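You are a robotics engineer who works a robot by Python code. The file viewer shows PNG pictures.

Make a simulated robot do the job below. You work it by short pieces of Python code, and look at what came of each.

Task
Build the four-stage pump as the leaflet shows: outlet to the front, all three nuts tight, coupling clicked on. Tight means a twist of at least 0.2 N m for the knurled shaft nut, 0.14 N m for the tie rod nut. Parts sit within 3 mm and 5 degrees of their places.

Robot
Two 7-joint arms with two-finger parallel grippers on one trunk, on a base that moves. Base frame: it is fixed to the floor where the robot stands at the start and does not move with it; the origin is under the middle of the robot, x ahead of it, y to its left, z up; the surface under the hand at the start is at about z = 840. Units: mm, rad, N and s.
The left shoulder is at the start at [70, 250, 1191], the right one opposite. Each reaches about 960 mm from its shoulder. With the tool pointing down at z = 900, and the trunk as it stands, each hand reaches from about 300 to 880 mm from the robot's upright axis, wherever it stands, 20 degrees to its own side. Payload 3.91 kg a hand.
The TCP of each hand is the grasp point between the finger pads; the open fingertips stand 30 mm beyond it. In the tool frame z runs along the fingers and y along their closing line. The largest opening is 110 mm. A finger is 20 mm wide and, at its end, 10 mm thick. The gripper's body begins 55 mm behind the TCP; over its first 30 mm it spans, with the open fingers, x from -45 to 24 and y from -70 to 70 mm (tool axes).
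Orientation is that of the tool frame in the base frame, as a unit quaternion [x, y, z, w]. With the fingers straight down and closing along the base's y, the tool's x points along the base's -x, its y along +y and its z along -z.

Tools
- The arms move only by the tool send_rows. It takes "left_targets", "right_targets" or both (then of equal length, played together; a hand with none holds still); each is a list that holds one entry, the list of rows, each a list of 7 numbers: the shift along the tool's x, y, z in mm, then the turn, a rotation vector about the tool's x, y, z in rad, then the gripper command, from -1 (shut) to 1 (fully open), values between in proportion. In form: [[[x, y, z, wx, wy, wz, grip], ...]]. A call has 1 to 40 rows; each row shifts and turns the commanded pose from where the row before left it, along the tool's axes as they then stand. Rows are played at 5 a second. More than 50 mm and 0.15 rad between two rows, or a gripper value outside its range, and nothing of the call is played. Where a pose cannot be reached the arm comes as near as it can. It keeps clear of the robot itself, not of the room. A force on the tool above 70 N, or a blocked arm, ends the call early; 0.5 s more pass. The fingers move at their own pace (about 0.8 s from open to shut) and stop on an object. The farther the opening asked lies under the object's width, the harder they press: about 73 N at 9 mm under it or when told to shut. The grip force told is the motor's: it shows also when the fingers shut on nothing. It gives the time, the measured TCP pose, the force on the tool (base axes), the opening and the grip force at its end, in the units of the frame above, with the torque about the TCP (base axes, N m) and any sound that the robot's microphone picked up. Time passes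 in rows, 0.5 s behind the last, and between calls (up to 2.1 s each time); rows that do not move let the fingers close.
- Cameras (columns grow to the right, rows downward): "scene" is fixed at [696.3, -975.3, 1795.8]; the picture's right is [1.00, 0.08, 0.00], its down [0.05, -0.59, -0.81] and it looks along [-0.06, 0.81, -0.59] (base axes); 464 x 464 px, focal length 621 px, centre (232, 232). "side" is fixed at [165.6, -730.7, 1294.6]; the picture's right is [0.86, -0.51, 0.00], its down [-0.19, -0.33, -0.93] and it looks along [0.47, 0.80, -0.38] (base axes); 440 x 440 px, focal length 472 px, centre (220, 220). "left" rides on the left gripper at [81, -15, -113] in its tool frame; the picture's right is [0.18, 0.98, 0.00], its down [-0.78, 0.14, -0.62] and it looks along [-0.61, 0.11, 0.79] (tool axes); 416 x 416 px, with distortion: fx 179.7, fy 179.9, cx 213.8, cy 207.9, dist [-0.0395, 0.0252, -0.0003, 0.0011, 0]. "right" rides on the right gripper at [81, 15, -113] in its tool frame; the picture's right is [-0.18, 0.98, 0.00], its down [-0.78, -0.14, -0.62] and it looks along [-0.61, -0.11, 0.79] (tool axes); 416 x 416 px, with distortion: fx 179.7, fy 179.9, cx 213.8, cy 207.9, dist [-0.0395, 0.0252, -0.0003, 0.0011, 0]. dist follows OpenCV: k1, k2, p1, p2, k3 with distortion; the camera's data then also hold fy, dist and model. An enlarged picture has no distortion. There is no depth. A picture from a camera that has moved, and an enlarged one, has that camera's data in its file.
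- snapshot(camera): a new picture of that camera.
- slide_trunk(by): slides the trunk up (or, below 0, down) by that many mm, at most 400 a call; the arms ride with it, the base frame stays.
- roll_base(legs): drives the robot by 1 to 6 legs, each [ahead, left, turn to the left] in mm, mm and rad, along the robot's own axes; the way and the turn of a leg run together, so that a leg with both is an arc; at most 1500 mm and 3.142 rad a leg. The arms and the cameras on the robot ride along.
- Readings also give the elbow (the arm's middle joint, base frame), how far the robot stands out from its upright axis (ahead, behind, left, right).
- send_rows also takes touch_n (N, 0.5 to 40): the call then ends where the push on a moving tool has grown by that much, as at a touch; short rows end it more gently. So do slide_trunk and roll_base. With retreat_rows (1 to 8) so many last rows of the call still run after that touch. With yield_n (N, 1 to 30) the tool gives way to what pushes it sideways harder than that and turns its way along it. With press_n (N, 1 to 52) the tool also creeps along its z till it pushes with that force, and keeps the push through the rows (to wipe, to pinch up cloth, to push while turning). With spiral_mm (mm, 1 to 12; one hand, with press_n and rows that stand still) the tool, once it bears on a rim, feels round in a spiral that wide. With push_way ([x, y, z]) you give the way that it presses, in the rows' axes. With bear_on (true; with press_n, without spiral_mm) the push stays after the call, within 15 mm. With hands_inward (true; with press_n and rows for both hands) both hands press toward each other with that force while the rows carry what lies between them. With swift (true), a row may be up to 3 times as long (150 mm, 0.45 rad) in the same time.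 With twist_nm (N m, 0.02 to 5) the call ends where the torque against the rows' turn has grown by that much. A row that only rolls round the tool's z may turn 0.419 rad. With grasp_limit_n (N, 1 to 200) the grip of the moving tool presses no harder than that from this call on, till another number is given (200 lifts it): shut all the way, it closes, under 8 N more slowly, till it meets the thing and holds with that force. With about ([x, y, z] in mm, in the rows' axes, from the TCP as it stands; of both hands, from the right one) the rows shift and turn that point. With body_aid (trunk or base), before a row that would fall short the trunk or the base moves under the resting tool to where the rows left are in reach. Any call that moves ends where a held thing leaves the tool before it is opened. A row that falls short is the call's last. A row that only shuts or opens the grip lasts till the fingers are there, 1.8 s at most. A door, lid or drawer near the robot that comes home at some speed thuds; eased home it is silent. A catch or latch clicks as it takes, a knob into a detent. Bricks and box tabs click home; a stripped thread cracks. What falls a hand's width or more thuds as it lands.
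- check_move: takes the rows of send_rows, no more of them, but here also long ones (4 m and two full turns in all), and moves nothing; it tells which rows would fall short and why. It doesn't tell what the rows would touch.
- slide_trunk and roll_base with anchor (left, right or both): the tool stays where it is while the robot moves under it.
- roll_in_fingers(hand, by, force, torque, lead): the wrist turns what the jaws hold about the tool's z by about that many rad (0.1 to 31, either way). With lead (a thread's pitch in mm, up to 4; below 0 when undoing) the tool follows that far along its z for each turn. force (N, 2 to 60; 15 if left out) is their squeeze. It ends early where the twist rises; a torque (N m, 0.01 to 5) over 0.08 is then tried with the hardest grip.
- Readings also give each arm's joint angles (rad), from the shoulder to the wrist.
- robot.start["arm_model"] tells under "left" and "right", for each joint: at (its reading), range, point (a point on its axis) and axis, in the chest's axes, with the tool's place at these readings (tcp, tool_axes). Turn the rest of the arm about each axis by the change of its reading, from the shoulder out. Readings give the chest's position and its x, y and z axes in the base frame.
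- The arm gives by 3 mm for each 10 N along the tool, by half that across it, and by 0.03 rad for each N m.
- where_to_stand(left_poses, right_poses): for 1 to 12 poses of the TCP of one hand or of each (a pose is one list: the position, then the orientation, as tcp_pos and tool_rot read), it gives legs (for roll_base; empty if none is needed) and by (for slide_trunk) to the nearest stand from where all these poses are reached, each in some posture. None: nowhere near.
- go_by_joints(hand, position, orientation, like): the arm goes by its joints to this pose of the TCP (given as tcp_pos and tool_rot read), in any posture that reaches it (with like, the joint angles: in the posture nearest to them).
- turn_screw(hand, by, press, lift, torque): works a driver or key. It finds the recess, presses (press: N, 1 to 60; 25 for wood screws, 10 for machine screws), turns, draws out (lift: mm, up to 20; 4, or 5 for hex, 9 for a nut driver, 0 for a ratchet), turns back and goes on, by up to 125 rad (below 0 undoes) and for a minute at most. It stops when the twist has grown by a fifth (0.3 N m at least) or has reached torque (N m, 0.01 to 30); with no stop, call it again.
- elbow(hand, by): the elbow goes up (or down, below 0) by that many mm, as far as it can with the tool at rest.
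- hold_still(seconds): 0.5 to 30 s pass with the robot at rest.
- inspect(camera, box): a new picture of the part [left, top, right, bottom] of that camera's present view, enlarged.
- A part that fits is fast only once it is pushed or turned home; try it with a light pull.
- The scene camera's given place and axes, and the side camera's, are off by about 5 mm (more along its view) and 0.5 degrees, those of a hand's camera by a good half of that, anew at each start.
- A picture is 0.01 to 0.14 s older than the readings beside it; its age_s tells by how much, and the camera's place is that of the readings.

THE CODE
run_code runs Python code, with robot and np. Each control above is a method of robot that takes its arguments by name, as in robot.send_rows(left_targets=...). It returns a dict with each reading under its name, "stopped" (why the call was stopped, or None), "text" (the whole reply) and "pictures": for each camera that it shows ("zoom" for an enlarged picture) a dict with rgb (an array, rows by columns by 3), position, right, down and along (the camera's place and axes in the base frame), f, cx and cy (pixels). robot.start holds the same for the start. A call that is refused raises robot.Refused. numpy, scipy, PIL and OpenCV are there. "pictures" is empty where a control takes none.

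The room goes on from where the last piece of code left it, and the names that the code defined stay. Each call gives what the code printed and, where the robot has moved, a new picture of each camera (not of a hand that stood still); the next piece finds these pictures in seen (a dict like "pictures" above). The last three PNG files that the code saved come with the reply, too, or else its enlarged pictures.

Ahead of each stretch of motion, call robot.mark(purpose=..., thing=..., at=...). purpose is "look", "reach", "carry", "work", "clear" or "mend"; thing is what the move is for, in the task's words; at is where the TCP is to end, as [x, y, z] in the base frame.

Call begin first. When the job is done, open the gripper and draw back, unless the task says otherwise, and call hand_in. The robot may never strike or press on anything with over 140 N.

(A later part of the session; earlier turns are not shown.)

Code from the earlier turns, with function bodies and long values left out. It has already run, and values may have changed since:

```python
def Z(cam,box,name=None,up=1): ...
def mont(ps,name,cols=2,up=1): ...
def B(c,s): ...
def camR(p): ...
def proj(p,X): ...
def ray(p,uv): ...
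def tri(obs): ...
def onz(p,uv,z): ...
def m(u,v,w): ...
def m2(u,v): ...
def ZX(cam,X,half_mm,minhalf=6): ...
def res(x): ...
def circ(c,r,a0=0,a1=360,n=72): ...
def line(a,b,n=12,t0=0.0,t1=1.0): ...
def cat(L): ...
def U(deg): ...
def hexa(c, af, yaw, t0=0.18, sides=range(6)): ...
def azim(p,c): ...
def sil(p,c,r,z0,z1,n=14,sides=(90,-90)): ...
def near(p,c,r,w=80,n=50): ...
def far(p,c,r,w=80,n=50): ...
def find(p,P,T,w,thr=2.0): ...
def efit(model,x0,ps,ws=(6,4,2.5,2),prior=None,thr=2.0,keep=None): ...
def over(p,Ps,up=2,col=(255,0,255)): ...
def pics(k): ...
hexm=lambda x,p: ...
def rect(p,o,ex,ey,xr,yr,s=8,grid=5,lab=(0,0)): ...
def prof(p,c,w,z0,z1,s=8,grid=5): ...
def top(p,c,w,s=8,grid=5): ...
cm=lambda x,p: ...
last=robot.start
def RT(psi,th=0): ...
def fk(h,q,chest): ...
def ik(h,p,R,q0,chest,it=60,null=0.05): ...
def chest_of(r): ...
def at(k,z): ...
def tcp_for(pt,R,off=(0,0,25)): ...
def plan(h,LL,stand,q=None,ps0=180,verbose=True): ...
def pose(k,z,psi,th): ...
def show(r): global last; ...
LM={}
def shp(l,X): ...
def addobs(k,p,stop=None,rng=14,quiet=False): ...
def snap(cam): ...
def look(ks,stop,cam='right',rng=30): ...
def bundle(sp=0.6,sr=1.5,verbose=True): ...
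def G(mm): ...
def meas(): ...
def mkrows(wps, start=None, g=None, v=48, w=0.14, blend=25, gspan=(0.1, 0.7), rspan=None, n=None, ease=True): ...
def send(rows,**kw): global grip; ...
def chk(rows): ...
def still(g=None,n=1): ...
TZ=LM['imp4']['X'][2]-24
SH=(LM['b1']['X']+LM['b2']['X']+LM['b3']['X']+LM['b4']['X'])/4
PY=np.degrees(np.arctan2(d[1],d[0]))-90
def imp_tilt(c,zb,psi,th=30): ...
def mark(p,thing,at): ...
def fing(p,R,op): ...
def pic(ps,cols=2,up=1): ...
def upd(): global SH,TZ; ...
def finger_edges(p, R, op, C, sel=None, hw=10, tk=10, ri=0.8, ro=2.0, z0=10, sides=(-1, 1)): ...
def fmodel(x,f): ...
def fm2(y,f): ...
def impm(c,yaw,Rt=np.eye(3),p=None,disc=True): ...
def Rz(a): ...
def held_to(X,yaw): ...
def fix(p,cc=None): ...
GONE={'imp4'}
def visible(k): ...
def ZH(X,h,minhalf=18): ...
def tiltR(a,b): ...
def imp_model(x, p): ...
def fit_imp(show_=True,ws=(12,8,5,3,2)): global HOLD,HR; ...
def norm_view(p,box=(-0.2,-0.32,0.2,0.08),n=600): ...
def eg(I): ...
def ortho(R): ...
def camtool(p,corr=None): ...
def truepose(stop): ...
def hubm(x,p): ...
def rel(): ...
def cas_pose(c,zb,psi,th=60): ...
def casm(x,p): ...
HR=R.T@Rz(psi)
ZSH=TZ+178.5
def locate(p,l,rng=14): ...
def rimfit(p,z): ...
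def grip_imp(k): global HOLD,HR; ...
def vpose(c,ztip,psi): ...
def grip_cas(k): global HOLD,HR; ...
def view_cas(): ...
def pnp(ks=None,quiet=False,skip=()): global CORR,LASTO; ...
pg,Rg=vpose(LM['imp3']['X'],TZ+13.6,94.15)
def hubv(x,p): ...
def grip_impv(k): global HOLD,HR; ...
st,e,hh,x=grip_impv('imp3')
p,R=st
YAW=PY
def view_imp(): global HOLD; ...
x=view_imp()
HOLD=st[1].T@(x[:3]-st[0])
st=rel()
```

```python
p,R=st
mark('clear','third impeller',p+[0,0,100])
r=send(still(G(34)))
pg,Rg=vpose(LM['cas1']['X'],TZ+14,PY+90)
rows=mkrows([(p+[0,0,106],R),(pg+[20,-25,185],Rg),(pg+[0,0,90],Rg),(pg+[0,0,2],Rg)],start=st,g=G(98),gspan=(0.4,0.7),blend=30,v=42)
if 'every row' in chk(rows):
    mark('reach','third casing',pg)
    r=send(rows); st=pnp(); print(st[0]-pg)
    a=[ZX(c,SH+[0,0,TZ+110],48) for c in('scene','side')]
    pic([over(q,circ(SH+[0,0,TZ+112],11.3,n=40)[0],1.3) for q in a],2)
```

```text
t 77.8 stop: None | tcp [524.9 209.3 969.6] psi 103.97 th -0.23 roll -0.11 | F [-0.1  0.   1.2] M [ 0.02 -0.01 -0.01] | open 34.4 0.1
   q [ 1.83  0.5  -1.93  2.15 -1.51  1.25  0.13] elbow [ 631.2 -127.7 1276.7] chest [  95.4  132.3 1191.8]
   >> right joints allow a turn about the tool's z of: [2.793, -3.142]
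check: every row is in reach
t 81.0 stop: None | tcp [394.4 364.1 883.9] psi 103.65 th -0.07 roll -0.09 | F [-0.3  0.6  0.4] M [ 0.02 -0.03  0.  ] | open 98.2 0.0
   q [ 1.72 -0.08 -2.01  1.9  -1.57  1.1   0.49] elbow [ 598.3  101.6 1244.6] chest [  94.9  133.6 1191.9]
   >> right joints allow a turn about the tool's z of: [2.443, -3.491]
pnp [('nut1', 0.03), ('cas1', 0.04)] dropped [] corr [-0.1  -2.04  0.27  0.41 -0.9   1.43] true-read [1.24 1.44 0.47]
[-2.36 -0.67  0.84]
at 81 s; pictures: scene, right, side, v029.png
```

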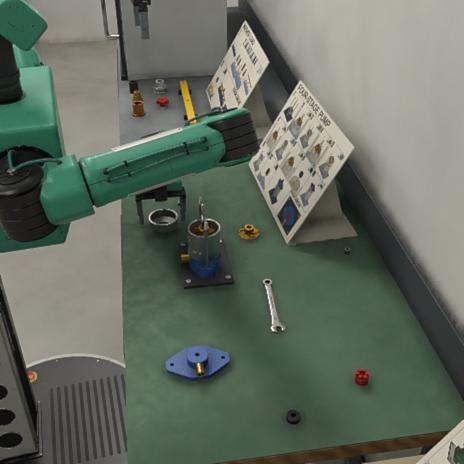

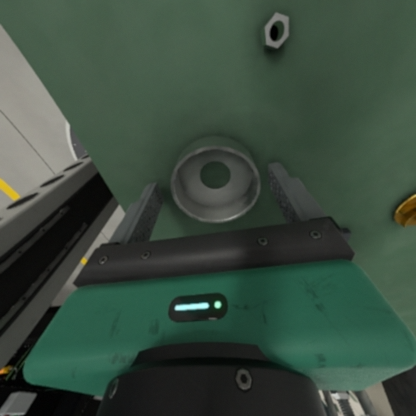

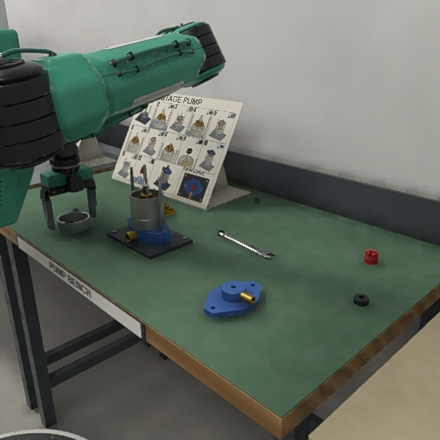

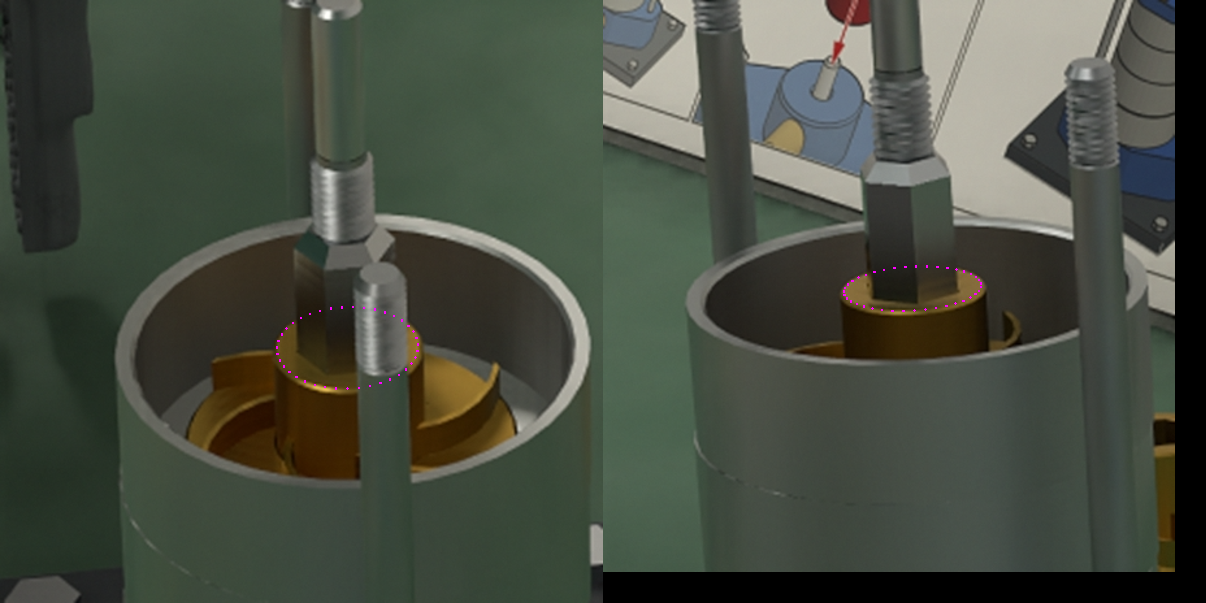

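```python
x2,e=efit(lambda x,p:circ(x,38.03,n=140),SH+[1,0,TZ+112],a,ws=(4,2,2)); print('casing 2',x2-SH-[0,0,TZ],e)
rows=mkrows([(pg,Rg)],start=st,n=1,g=G(90))+still(-1)
r=send(rows,grasp_limit_n=45)
st,e,hc,x=grip_cas('cas1'); p,R=st; YAW=PY+90
if e<0.5 and 72<last['right_opening']<77 and 13<HOLD[2]<21:
    pt,Rt=held_to(SH+[0,0,TZ+146],YAW)
    mark('carry','third casing onto the pump',pt-[0,0,10])
    rows=mkrows([(p+[0,0,60],R),(p+[15,-18,190],R),(pt+[0,0,88],Rt),(pt,Rt)],start=st,blend=26,v=40)
    if 'every row' in chk(rows):
        r=send(rows); pnp(); st=rel(); view_cas()
else: pic([over(hc,casm(x,hc)[0],1.3)],1)
```

```text
casing 2 [  0.82  -0.17 112.08] 0.02
t 82.2 stop: None | tcp [397.7 366.1 883.1] psi 103.65 th 0.05 roll 0.25 | F [-0.7 -0.5 -0.6] M [0.01 0.14 0.03] | open 74.5 41.3
   q [ 1.72 -0.08 -2.01  1.9  -1.57  1.1   0.49] elbow [ 597.2  100.2 1243.7] chest [  94.7  133.6 1191.9]
   >> right joints allow a turn about the tool's z of: [2.443, -3.491]
seen [ 0.12 -0.22 -0.25] 0.24
hold [ 0.05  0.13 15.38] 103.5239152312643
check: every row is in reach
t 85.5 stop: None | tcp [530.1 210.8 999.3] psi 104.13 th 0.14 roll 0.18 | F [-0.2  0.6 -1.8] M [ 0.03 -0.02  0.  ] | open 74.5 40.9
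   q [ 1.87  0.53 -1.89  2.15 -1.45  1.29  0.1 ] elbow [ 630.4 -132.3 1291.1] chest [  95.1  131.2 1192.1]
   >> right joints allow a turn about the tool's z of: [3.316, -2.967]
pnp [('b1', 0.05), ('b4', 0.06), ('shaft', 0.02), ('rodL', 0.02)] dropped [] corr [ 0.08 -1.77 -1.08 -0.82  0.6   0.78] true-read [ 0.82 -0.89 -0.78]
   part off [  3.55   2.01 143.63] yaw err -29.63 tilt [0.3  0.17] true-read [ 0.82 -0.89 -0.77]
   in-hand change [-0.04 -0.12 -0.21] 0.21
at 85 s; pictures: scene, right, side, v030.png
```

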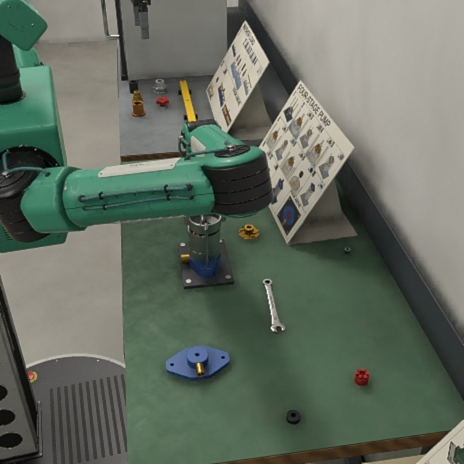

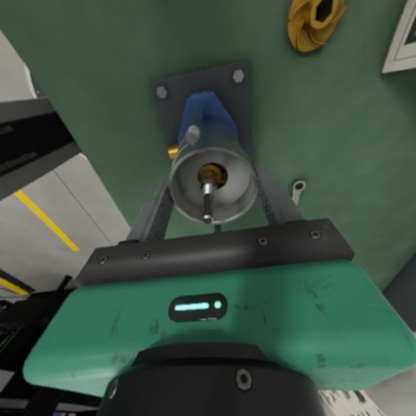

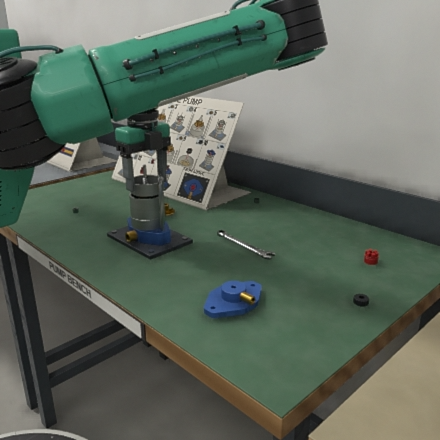

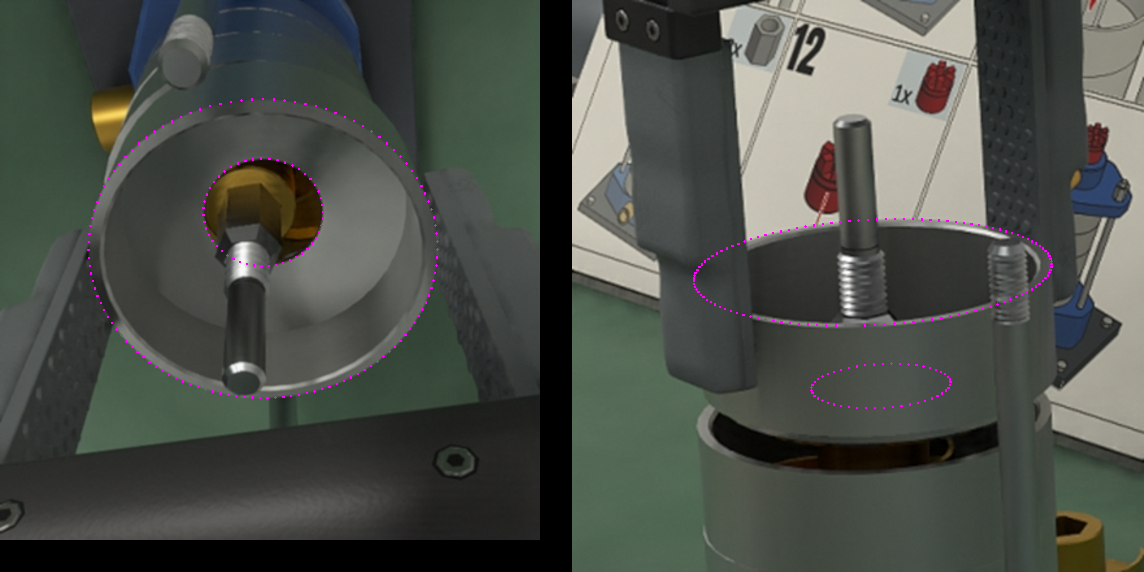

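```python
r=send(mkrows([held_to(SH+[0.2,0,TZ+143.3],YAW),held_to(SH+[0.2,0,TZ+131],YAW)],start=st,n=8,blend=0,ease=False),touch_n=9)
st=rel(); view_cas()
```

```text
t 88.0 stop: stopped in row 8 (right hand): the force on the tool changed by as much as was asked; the commanded pose now lies on the row's line, as far along as the tool got | tcp [525.6 206.2 992. ] psi 103.65 th 0.07 roll 0.09 | F [1.  0.4 0.1] M [-0.01  0.03 -0.01] | open 74.5 41.3
   q [ 1.85  0.53 -1.9   2.16 -1.47  1.28  0.13] elbow [ 629.8 -137.1 1282.5] chest [  95.1  131.  1192. ]
   >> right joints allow a turn about the tool's z of: [3.142, -3.142]
   >> stopped in row 8 (right hand): the force on the tool changed by as much as was asked; the commanded pose now lies on the row's line, as far along as the tool got
   part off [ -0.42  -1.09 136.33] yaw err 29.92 tilt [0.2  0.24] true-read [ 1.36  0.64 -0.76]
   in-hand change [-0.08 -0.08 -0.11] 0.24
at 88 s; pictures: scene, right, side, v031.png
```

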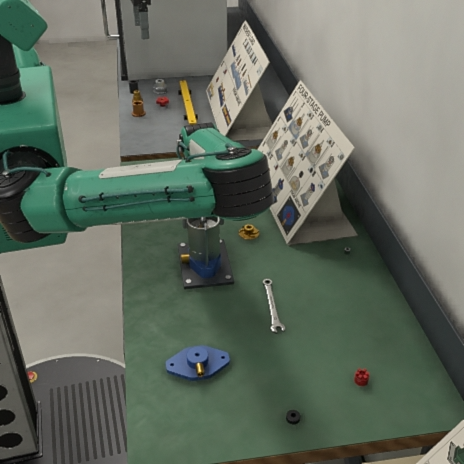

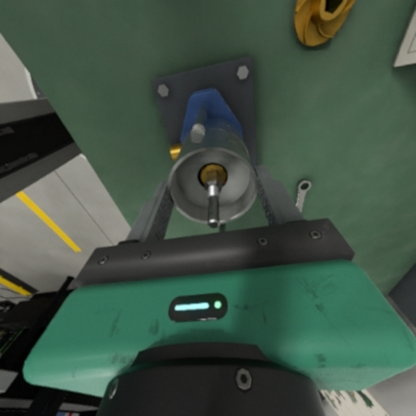

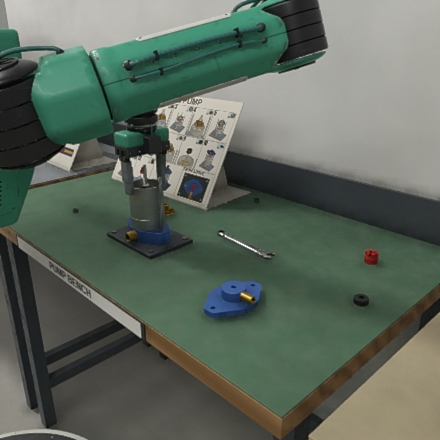

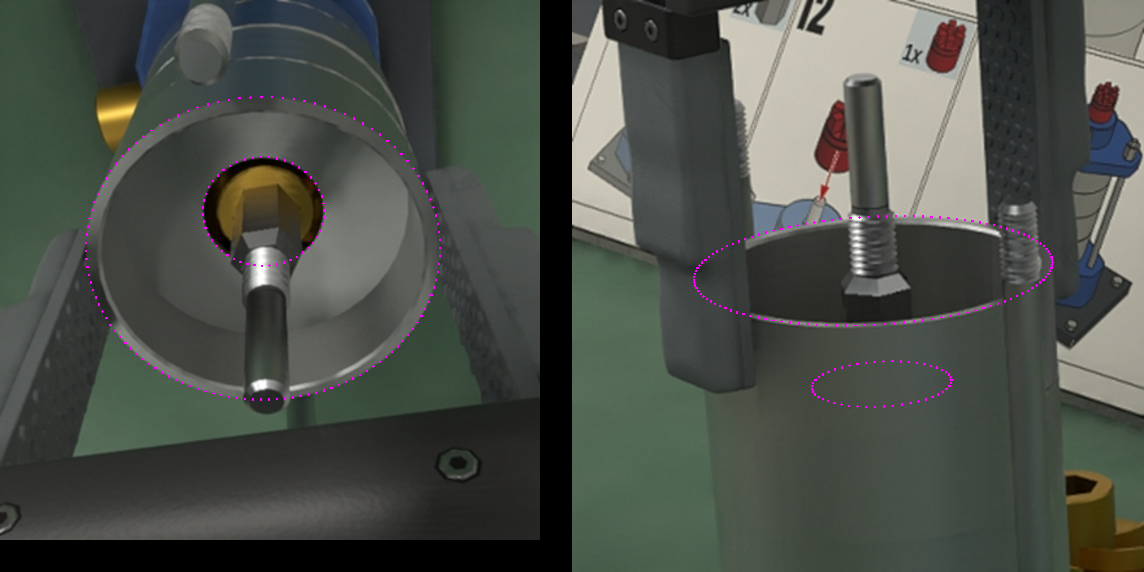

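```python
p,R=st
mark('clear','third casing',p+[0,0,80])
dd=np.array([0.4,1.0,0])
r=send(mkrows([(p+dd,R)],start=st,n=1)+still(G(88))); p=p+dd; st=(p,R)
pg,Rg=vpose(LM['imp1']['X'],TZ+13.8,81.5)
rows=mkrows([(p+[0,0,84],R),(pg+[-12,-16,185],Rg),(pg+[0,0,90],Rg),(pg+[0,0,7],Rg)],start=st,g=G(42),gspan=(0.45,0.75),blend=28,v=42)
if 'every row' in chk(rows):
    mark('reach','fourth impeller',pg)
    r=send(rows); st=pnp(); print(st[0]-pg)
    rimfit(ZX('side',SH+[0,0,TZ+120],50),136)
    pic([over(q,fing(*st,42),1.3) for q in [ZH(LM['imp1']['X'],40),ZX('side',SH+[0,0,TZ+100],75)]],2)
```

```text
t 88.6 stop: None | tcp [526.1 206.6 992.3] psi 103.65 th 0.07 roll 0.09 | F [-0.5  0.6 -0.3] M [-0.01 -0.01  0.02] | open 88.8 0.0
   q [ 1.85  0.53 -1.9   2.16 -1.47  1.28  0.12] elbow [ 628.7 -137.1 1285.3] chest [  94.9  131.  1192.1]
   >> right joints allow a turn about the tool's z of: [3.142, -3.142]
check: every row is in reach
t 91.5 stop: None | tcp [625.9 343.2 890.2] psi 81.65 th -0.31 roll 0.19 | F [ 0.5  0.1 -0.6] M [0.01 0.01 0.02] | open 41.8 0.0
   q [ 1.66  0.2  -1.98  1.55 -1.47  1.19  0.24] elbow [ 638.1   -2.4 1220.1] chest [  95.5  132.3 1191.6]
   >> right joints allow a turn about the tool's z of: [2.793, -3.142]
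pnp [('imp1', 0.01)] dropped [] corr [ 0.31 -2.42 -0.13  0.38 -0.03 -0.  ] true-read [1.09 0.46 0.41]
[-0.71  0.65  7.28]
rim height, side offset [135.71  -0.09] 0.05
at 91 s; pictures: scene, right, side, v032.png
```

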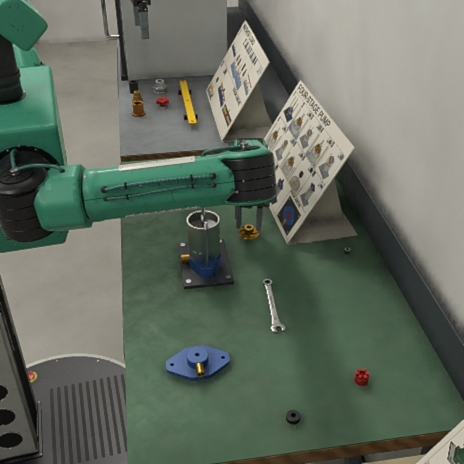

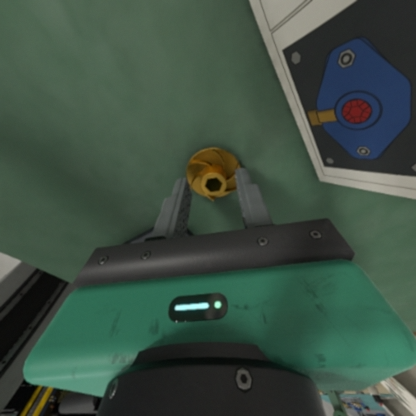

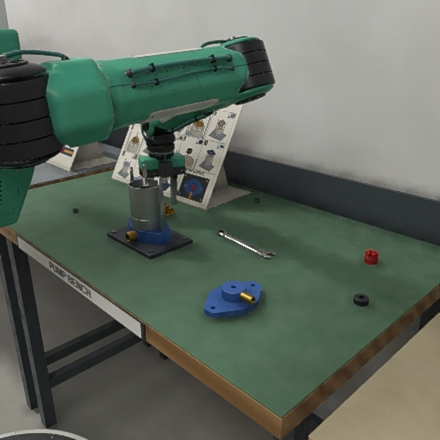

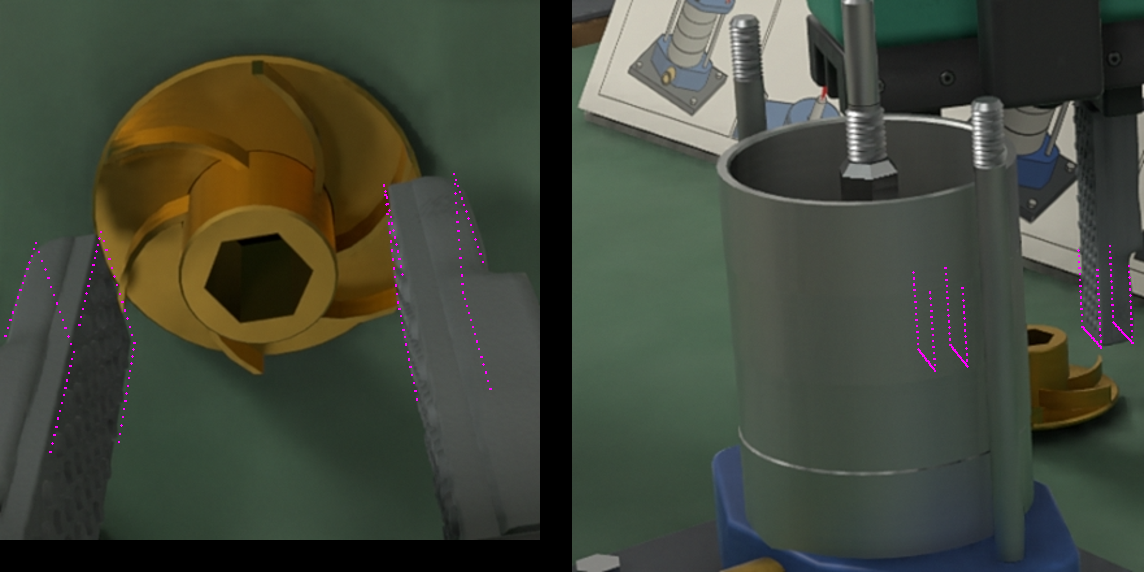

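```python
r=send(mkrows([(pg,Rg)],start=st,n=2)+still(-1),grasp_limit_n=45)
st,e,hh,x=grip_impv('imp1'); HOLD=HOLD+[-0.67,-0.14,1.19]; st=(LM['imp1']['X']-st[1]@HOLD,st[1]); p,R=st; YAW=PY+60
if e<0.5 and 19<last['right_opening']<26 and 16<HOLD[2]<23:
    pt,Rt=held_to(SH+[0,0,ZSH+24+7],YAW)
    mark('carry','fourth impeller onto the shaft',held_to(SH+[0,0,TZ+136],YAW)[0])
    rows=mkrows([(p+[0,0,60],R),(p+[-15,-20,185],Rz(14)@R),(pt+[0,0,22],Rt),(pt,Rt)],start=st,blend=28,v=42)
    if 'every row' in chk(rows):
        r=send(rows); pnp(); st=rel(); x=view_imp()
else: pic([over(hh,hubv(x,hh)[0],1.3)],1)
```

```text
t 93.3 stop: None | tcp [627.5 342.7 884. ] psi 81.65 th 0.16 roll -0.01 | F [0.  0.4 0.2] M [0.01 0.04 0.  ] | open 24.5 40.0
   q [ 1.65  0.21 -1.99  1.56 -1.48  1.17  0.24] elbow [ 638.5   -5.9 1217.2] chest [  95.6  132.2 1191.6]
   >> right joints allow a turn about the tool's z of: [2.793, -3.142]
seen [0.86 0.27 0.09] 51.42968856101959 0.22
hold [ 1.04  0.07 19.54]
check: every row is in reach
t 95.9 stop: None | tcp [ 522.7  207.1 1067.6] psi 103.81 th 0.37 roll 0.29 | F [-0.7 -0.2 -0.8] M [ 0.01 -0.01 -0.03] | open 24.5 40.2
   q [ 1.97  0.55 -1.79  2.15 -1.3   1.38  0.08] elbow [ 617.5 -147.2 1325.7] chest [  96.4  133.9 1191.5]
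   >> right joints allow a turn about the tool's z of: [3.491, -3.142]
pnp [('b1', 0.09), ('b4', 0.08), ('rodL', 0.03), ('rodR', 0.04)] dropped [] corr [ 0.15 -1.33 -0.46 -0.29  1.31 -1.67] true-read [2.02 0.55 0.78]
   part off [ -2.89   0.09 208.12] yaw err -0.14 tilt [ 0.28 -0.21] true-read [2.02 0.55 0.78]
   direct fit off [ -2.74  -1.06 206.51] 59.94252076703684 0.6 vs [ -2.89   0.09 208.12]
at 96 s; pictures: scene, right, side, v033.png
```

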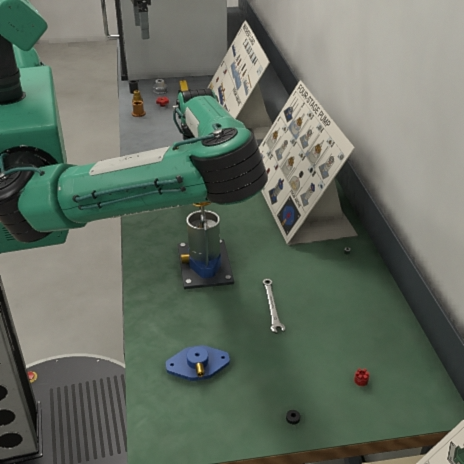

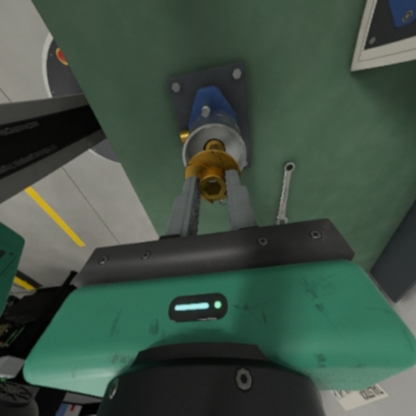

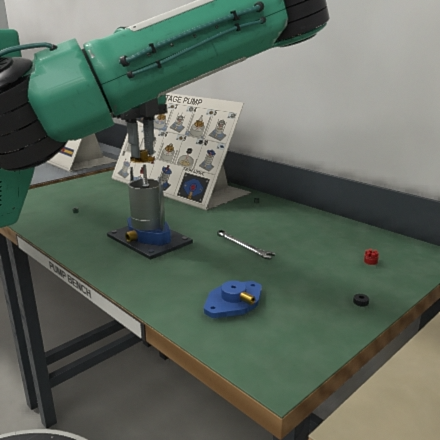

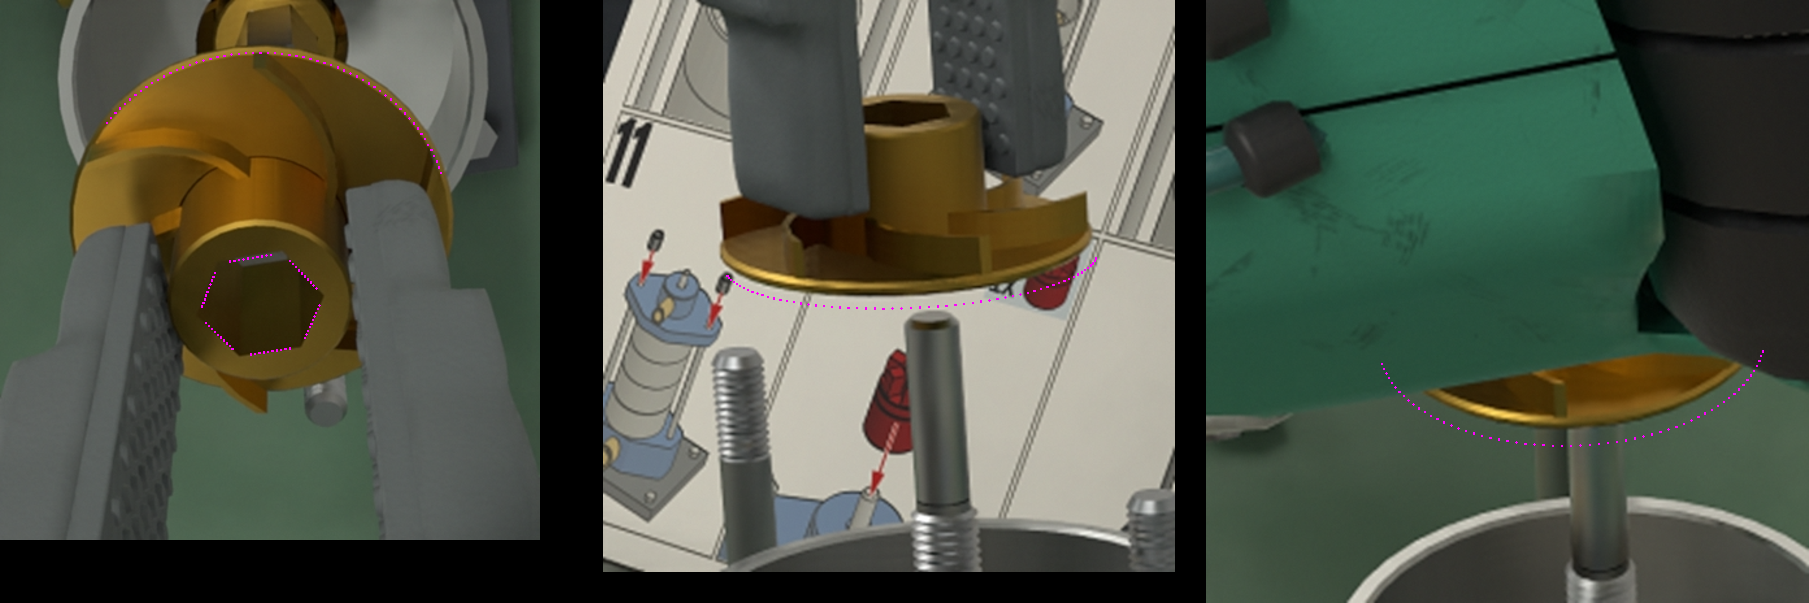

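```python
X=st[0]+st[1]@HOLD
ps=[ZH(X-[0,0,8],36),ZX('side',X-[0,0,25],42),ZX('scene',X-[0,0,25],42)]
d=X-fix(ps[0])['position']; d/=np.linalg.norm(d)
mod=lambda x,p: hexa(x[:3],14.47,x[3]) if p['cam']=='right' else hubv(x,p)
x,e=efit(mod,np.r_[X-0.2*d,PY+60],ps,ws=(3,2,2)); print(x[:3]-SH-[0,0,TZ],e,x[:3]-X)
ov=[over(q,hubv(x,q)[0],1.3) for q in ps]; pic(ov,3)
if np.linalg.norm(x[:3]-X)<1:
    HOLD=st[1].T@(x[:3]-st[0])
    r=send(mkrows([held_to(SH+[0,0,TZ+204.5],YAW),held_to(SH+[0,0,TZ+131],YAW)],start=st,n=16,blend=0,ease=False),touch_n=12)
    st=rel(); pic([ZX('side',SH+[0,0,TZ+150],60),ZH(st[0]+st[1]@HOLD,50)],2,1.3)
```

```text
[ -2.95   0.27 208.47] 0.42 [-0.06  0.18  0.34]
t 100.0 stop: stopped in row 16 (right hand): the force on the tool changed by as much as was asked; the commanded pose now lies on the row's line, as far along as the tool got | tcp [527.1 207.  994.8] psi 103.97 th 0.24 roll -0.62 | F [-5.2  0.2  0.1] M [-0.02  0.11  0.  ] | open 24.5 40.3
   q [ 1.85  0.53 -1.89  2.15 -1.45  1.29  0.1 ] elbow [ 629.4 -139.2 1285.7] chest [  95.   132.9 1192.7]
   >> right joints allow a turn about the tool's z of: [3.316, -2.967]
   >> stopped in row 16 (right hand): the force on the tool changed by as much as was asked; the commanded pose now lies on the row's line, as far along as the tool got
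   part off [  0.41  -0.14 135.62] yaw err 0.02 tilt [-0.2   0.55] true-read [1.25 0.41 0.74]
at 100 s; pictures: scene, right, side, v034.png, v035.png
```

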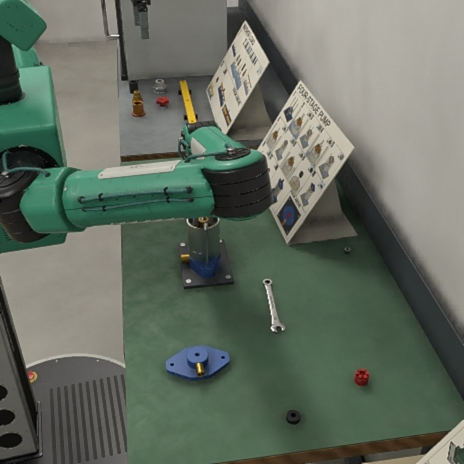

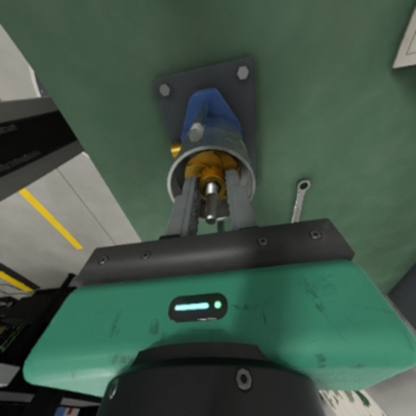

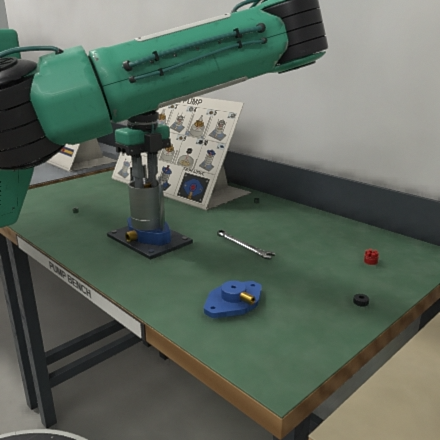

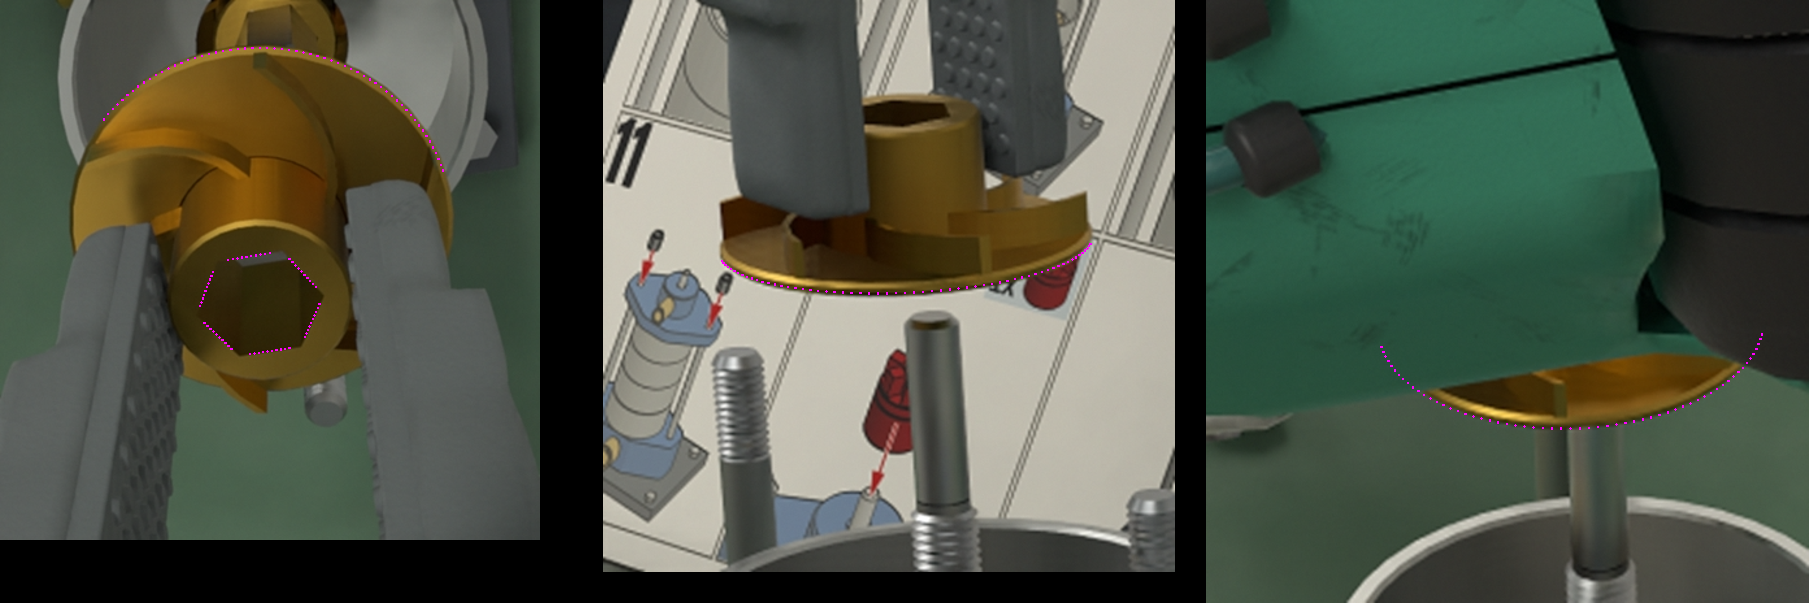

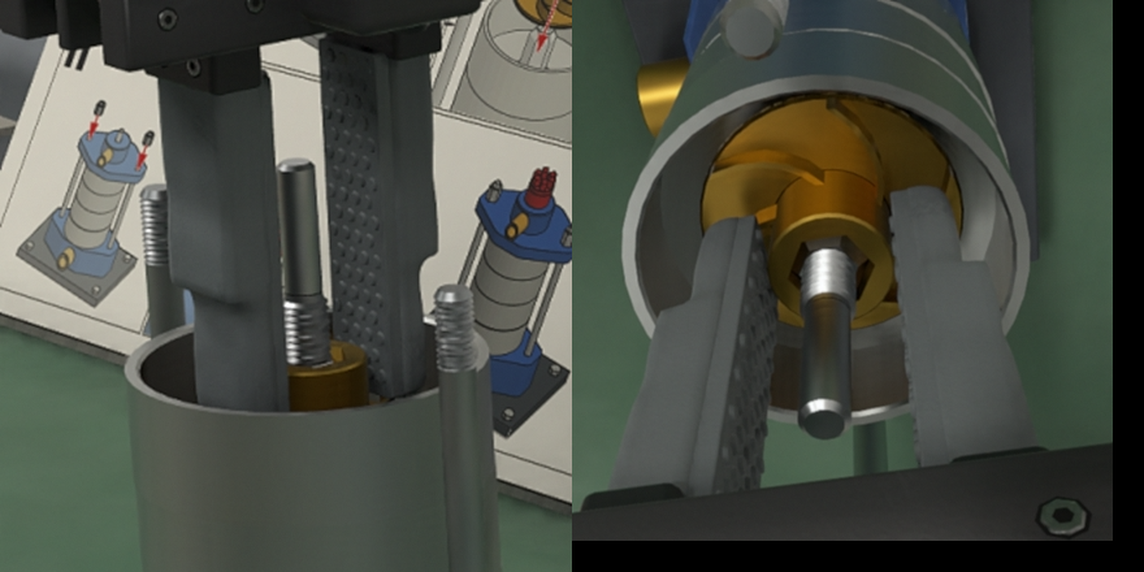

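```python
p,R=st
mark('clear','fourth impeller',p+[0,0,75])
r=send(still(G(34))); st=pnp(quiet=True); p,R=st
pg,Rg=vpose(LM['knurl']['X'],TZ+1.8,PY+90)
rows=mkrows([(p+[0,0,80],R),(p+[55,-110,72],R),(pg+[0,0,80],Rg),(pg+[0,0,8],Rg)],start=st,g=G(46),gspan=(0.45,0.75),blend=28,v=42)
if 'every row' in chk(rows):
    mark('reach','knurled shaft nut',pg)
    r=send(rows); st=pnp(); print(st[0]-pg)
    sd_=ZX('side',SH+[0,0,TZ+150],38); sc_=ZX('scene',SH+[0,0,TZ+140],48)
    pic([over(q,fing(*st,46),1.3) for q in [ZH(LM['knurl']['X'],40),ZX('scene',LM['knurl']['X'],40),ZX('side',LM['knurl']['X'],40)]],3)
    pic([prof(sd_,SH,14,TZ+128,TZ+160,20),prof(sd_,LM['rodR']['X'],10,TZ+138,TZ+166,22),over(sc_,circ(SH+[0,0,TZ+136],38)[0],1.4)],3)
```

```text
t 101.7 stop: None | tcp [527.4 206.7 994.6] psi 103.97 th 0.13 roll -0.39 | F [-1.  -0.2 -1.2] M [0.02 0.02 0.01] | open 34.6 0.0
   q [ 1.85  0.53 -1.89  2.15 -1.45  1.29  0.11] elbow [ 628.2 -137.4 1287.6] chest [  94.8  132.1 1192. ]
   >> right joints allow a turn about the tool's z of: [3.316, -2.967]
check: every row is in reach
t 106.4 stop: None | tcp [ 747.6 -234.8  881.4] psi 103.56 th 0.09 roll -0.07 | F [ 0.6 -0.2 -0.8] M [-0.01  0.02  0.02] | open 46.6 0.0
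   q [ 1.75  1.43 -2.09  1.71 -1.59  1.23 -1.18] elbow [ 451.7 -424.5 1196.9] chest [  95.1  130.5 1192.3]
   >> right joints allow a turn about the tool's z of: [4.189, -1.745]
pnp [('knurl', 0.01)] dropped [] corr [ 1.56 -1.61 -0.    0.08  0.43  0.06] true-read [ 0.61  0.71 -0.82]
[2.97 0.47 9.25]
at 106 s; pictures: scene, right, side, v036.png, v037.png
```

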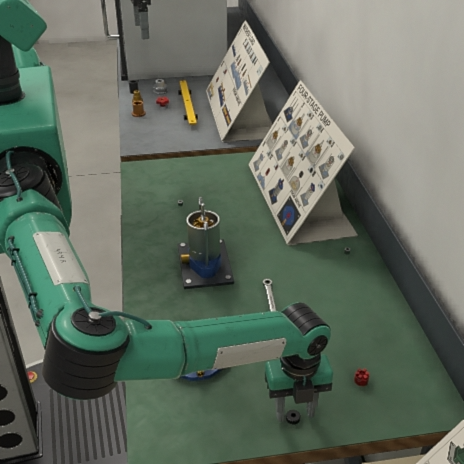

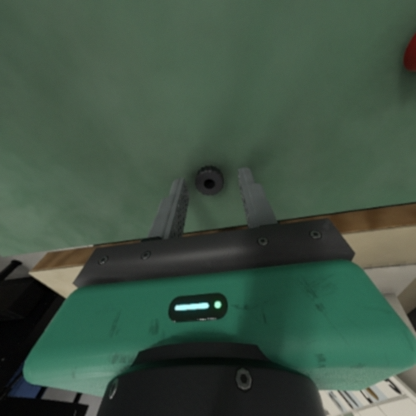

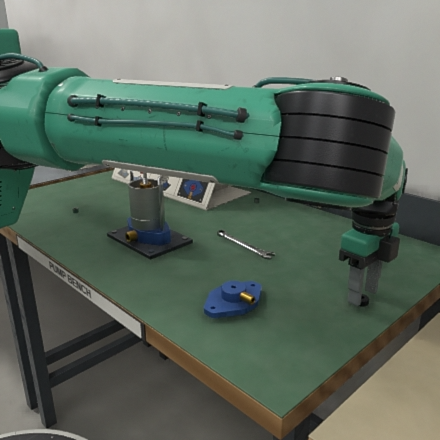

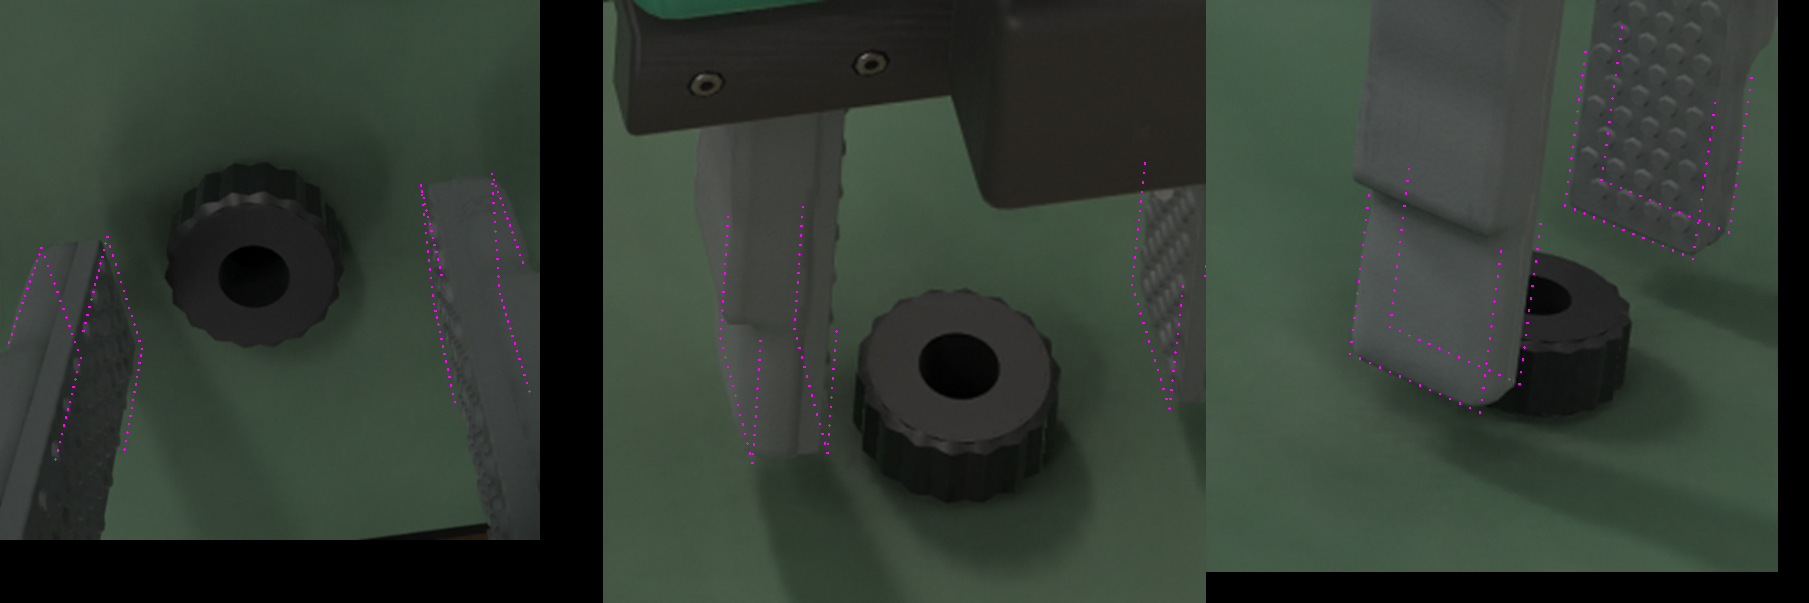

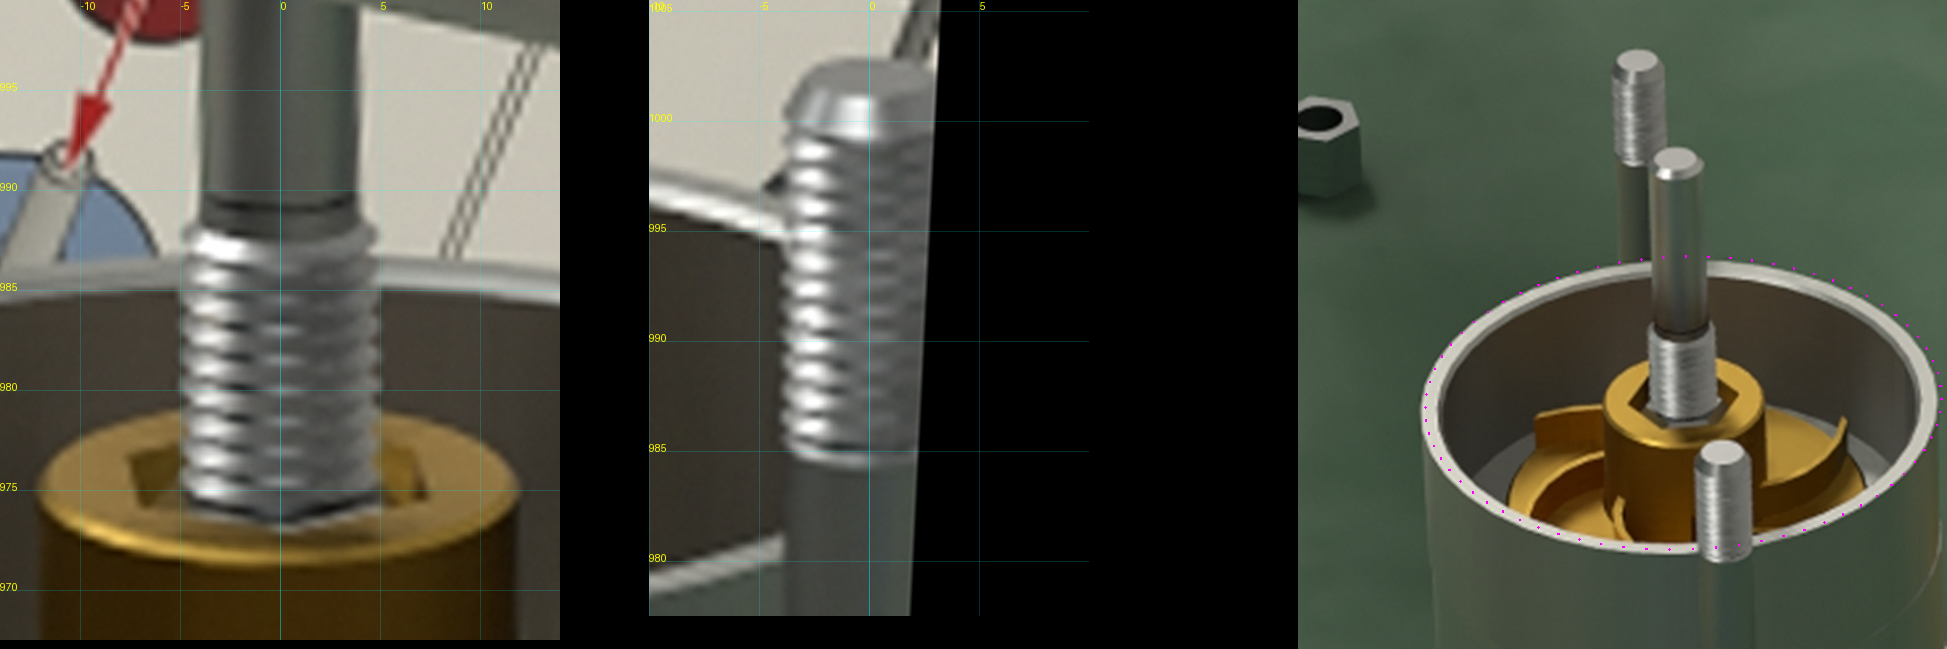

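```python
r=send(mkrows([(pg,Rg)],start=st,n=3)+still(-1),grasp_limit_n=30)
snap('right'); k='knurl'; ps=[ZH(LM[k]['X'],26),ZX('scene',LM[k]['X'],30),ZX('side',LM[k]['X'],30)]
uv,e,fr,d=locate(ps[0],LM[k],30); q=fix(ps[0])
x,e=efit(lambda x,p:circ(x,5.33),LM[k]['X']+d[0]*q['right']+d[1]*q['down'],ps[:1],ws=(3,2,2)); p,R=camtool(ps[0]); print(x-LM[k]['X'],e,'hold by size',R.T@(x-p),'by height',R.T@(onz(q,uv,LM[k]['X'][2])-p))
print(locate(ps[1],LM[k],10))
pic([over(a,np.r_[fing(p,R,last['right_opening']),circ(x,5.33)[0]],1.3) for a in ps],3)
```

```text
t 109.1 stop: None | tcp [ 744.8 -233.1  870.9] psi 104.22 th -0.32 roll -0.04 | F [-0.7  1.   2.2] M [ 0.02 -0.02 -0.01] | open 25.4 28.2
   q [ 1.73  1.42 -2.1   1.71 -1.6   1.21 -1.18] elbow [ 455.  -421.9 1193.4] chest [  95.   130.6 1192.3]
   >> right joints allow a turn about the tool's z of: [4.189, -1.745]
[ 2.18  0.96 -0.22] 0.02 hold by size [-0.69  0.09 19.24] by height [-0.53  0.12 19.02]
(array([303.72, 290.83]), 0.04, np.float64(1.0), array([ 1.02, -0.11]))
at 109 s; pictures: scene, right, side, v038.png
```

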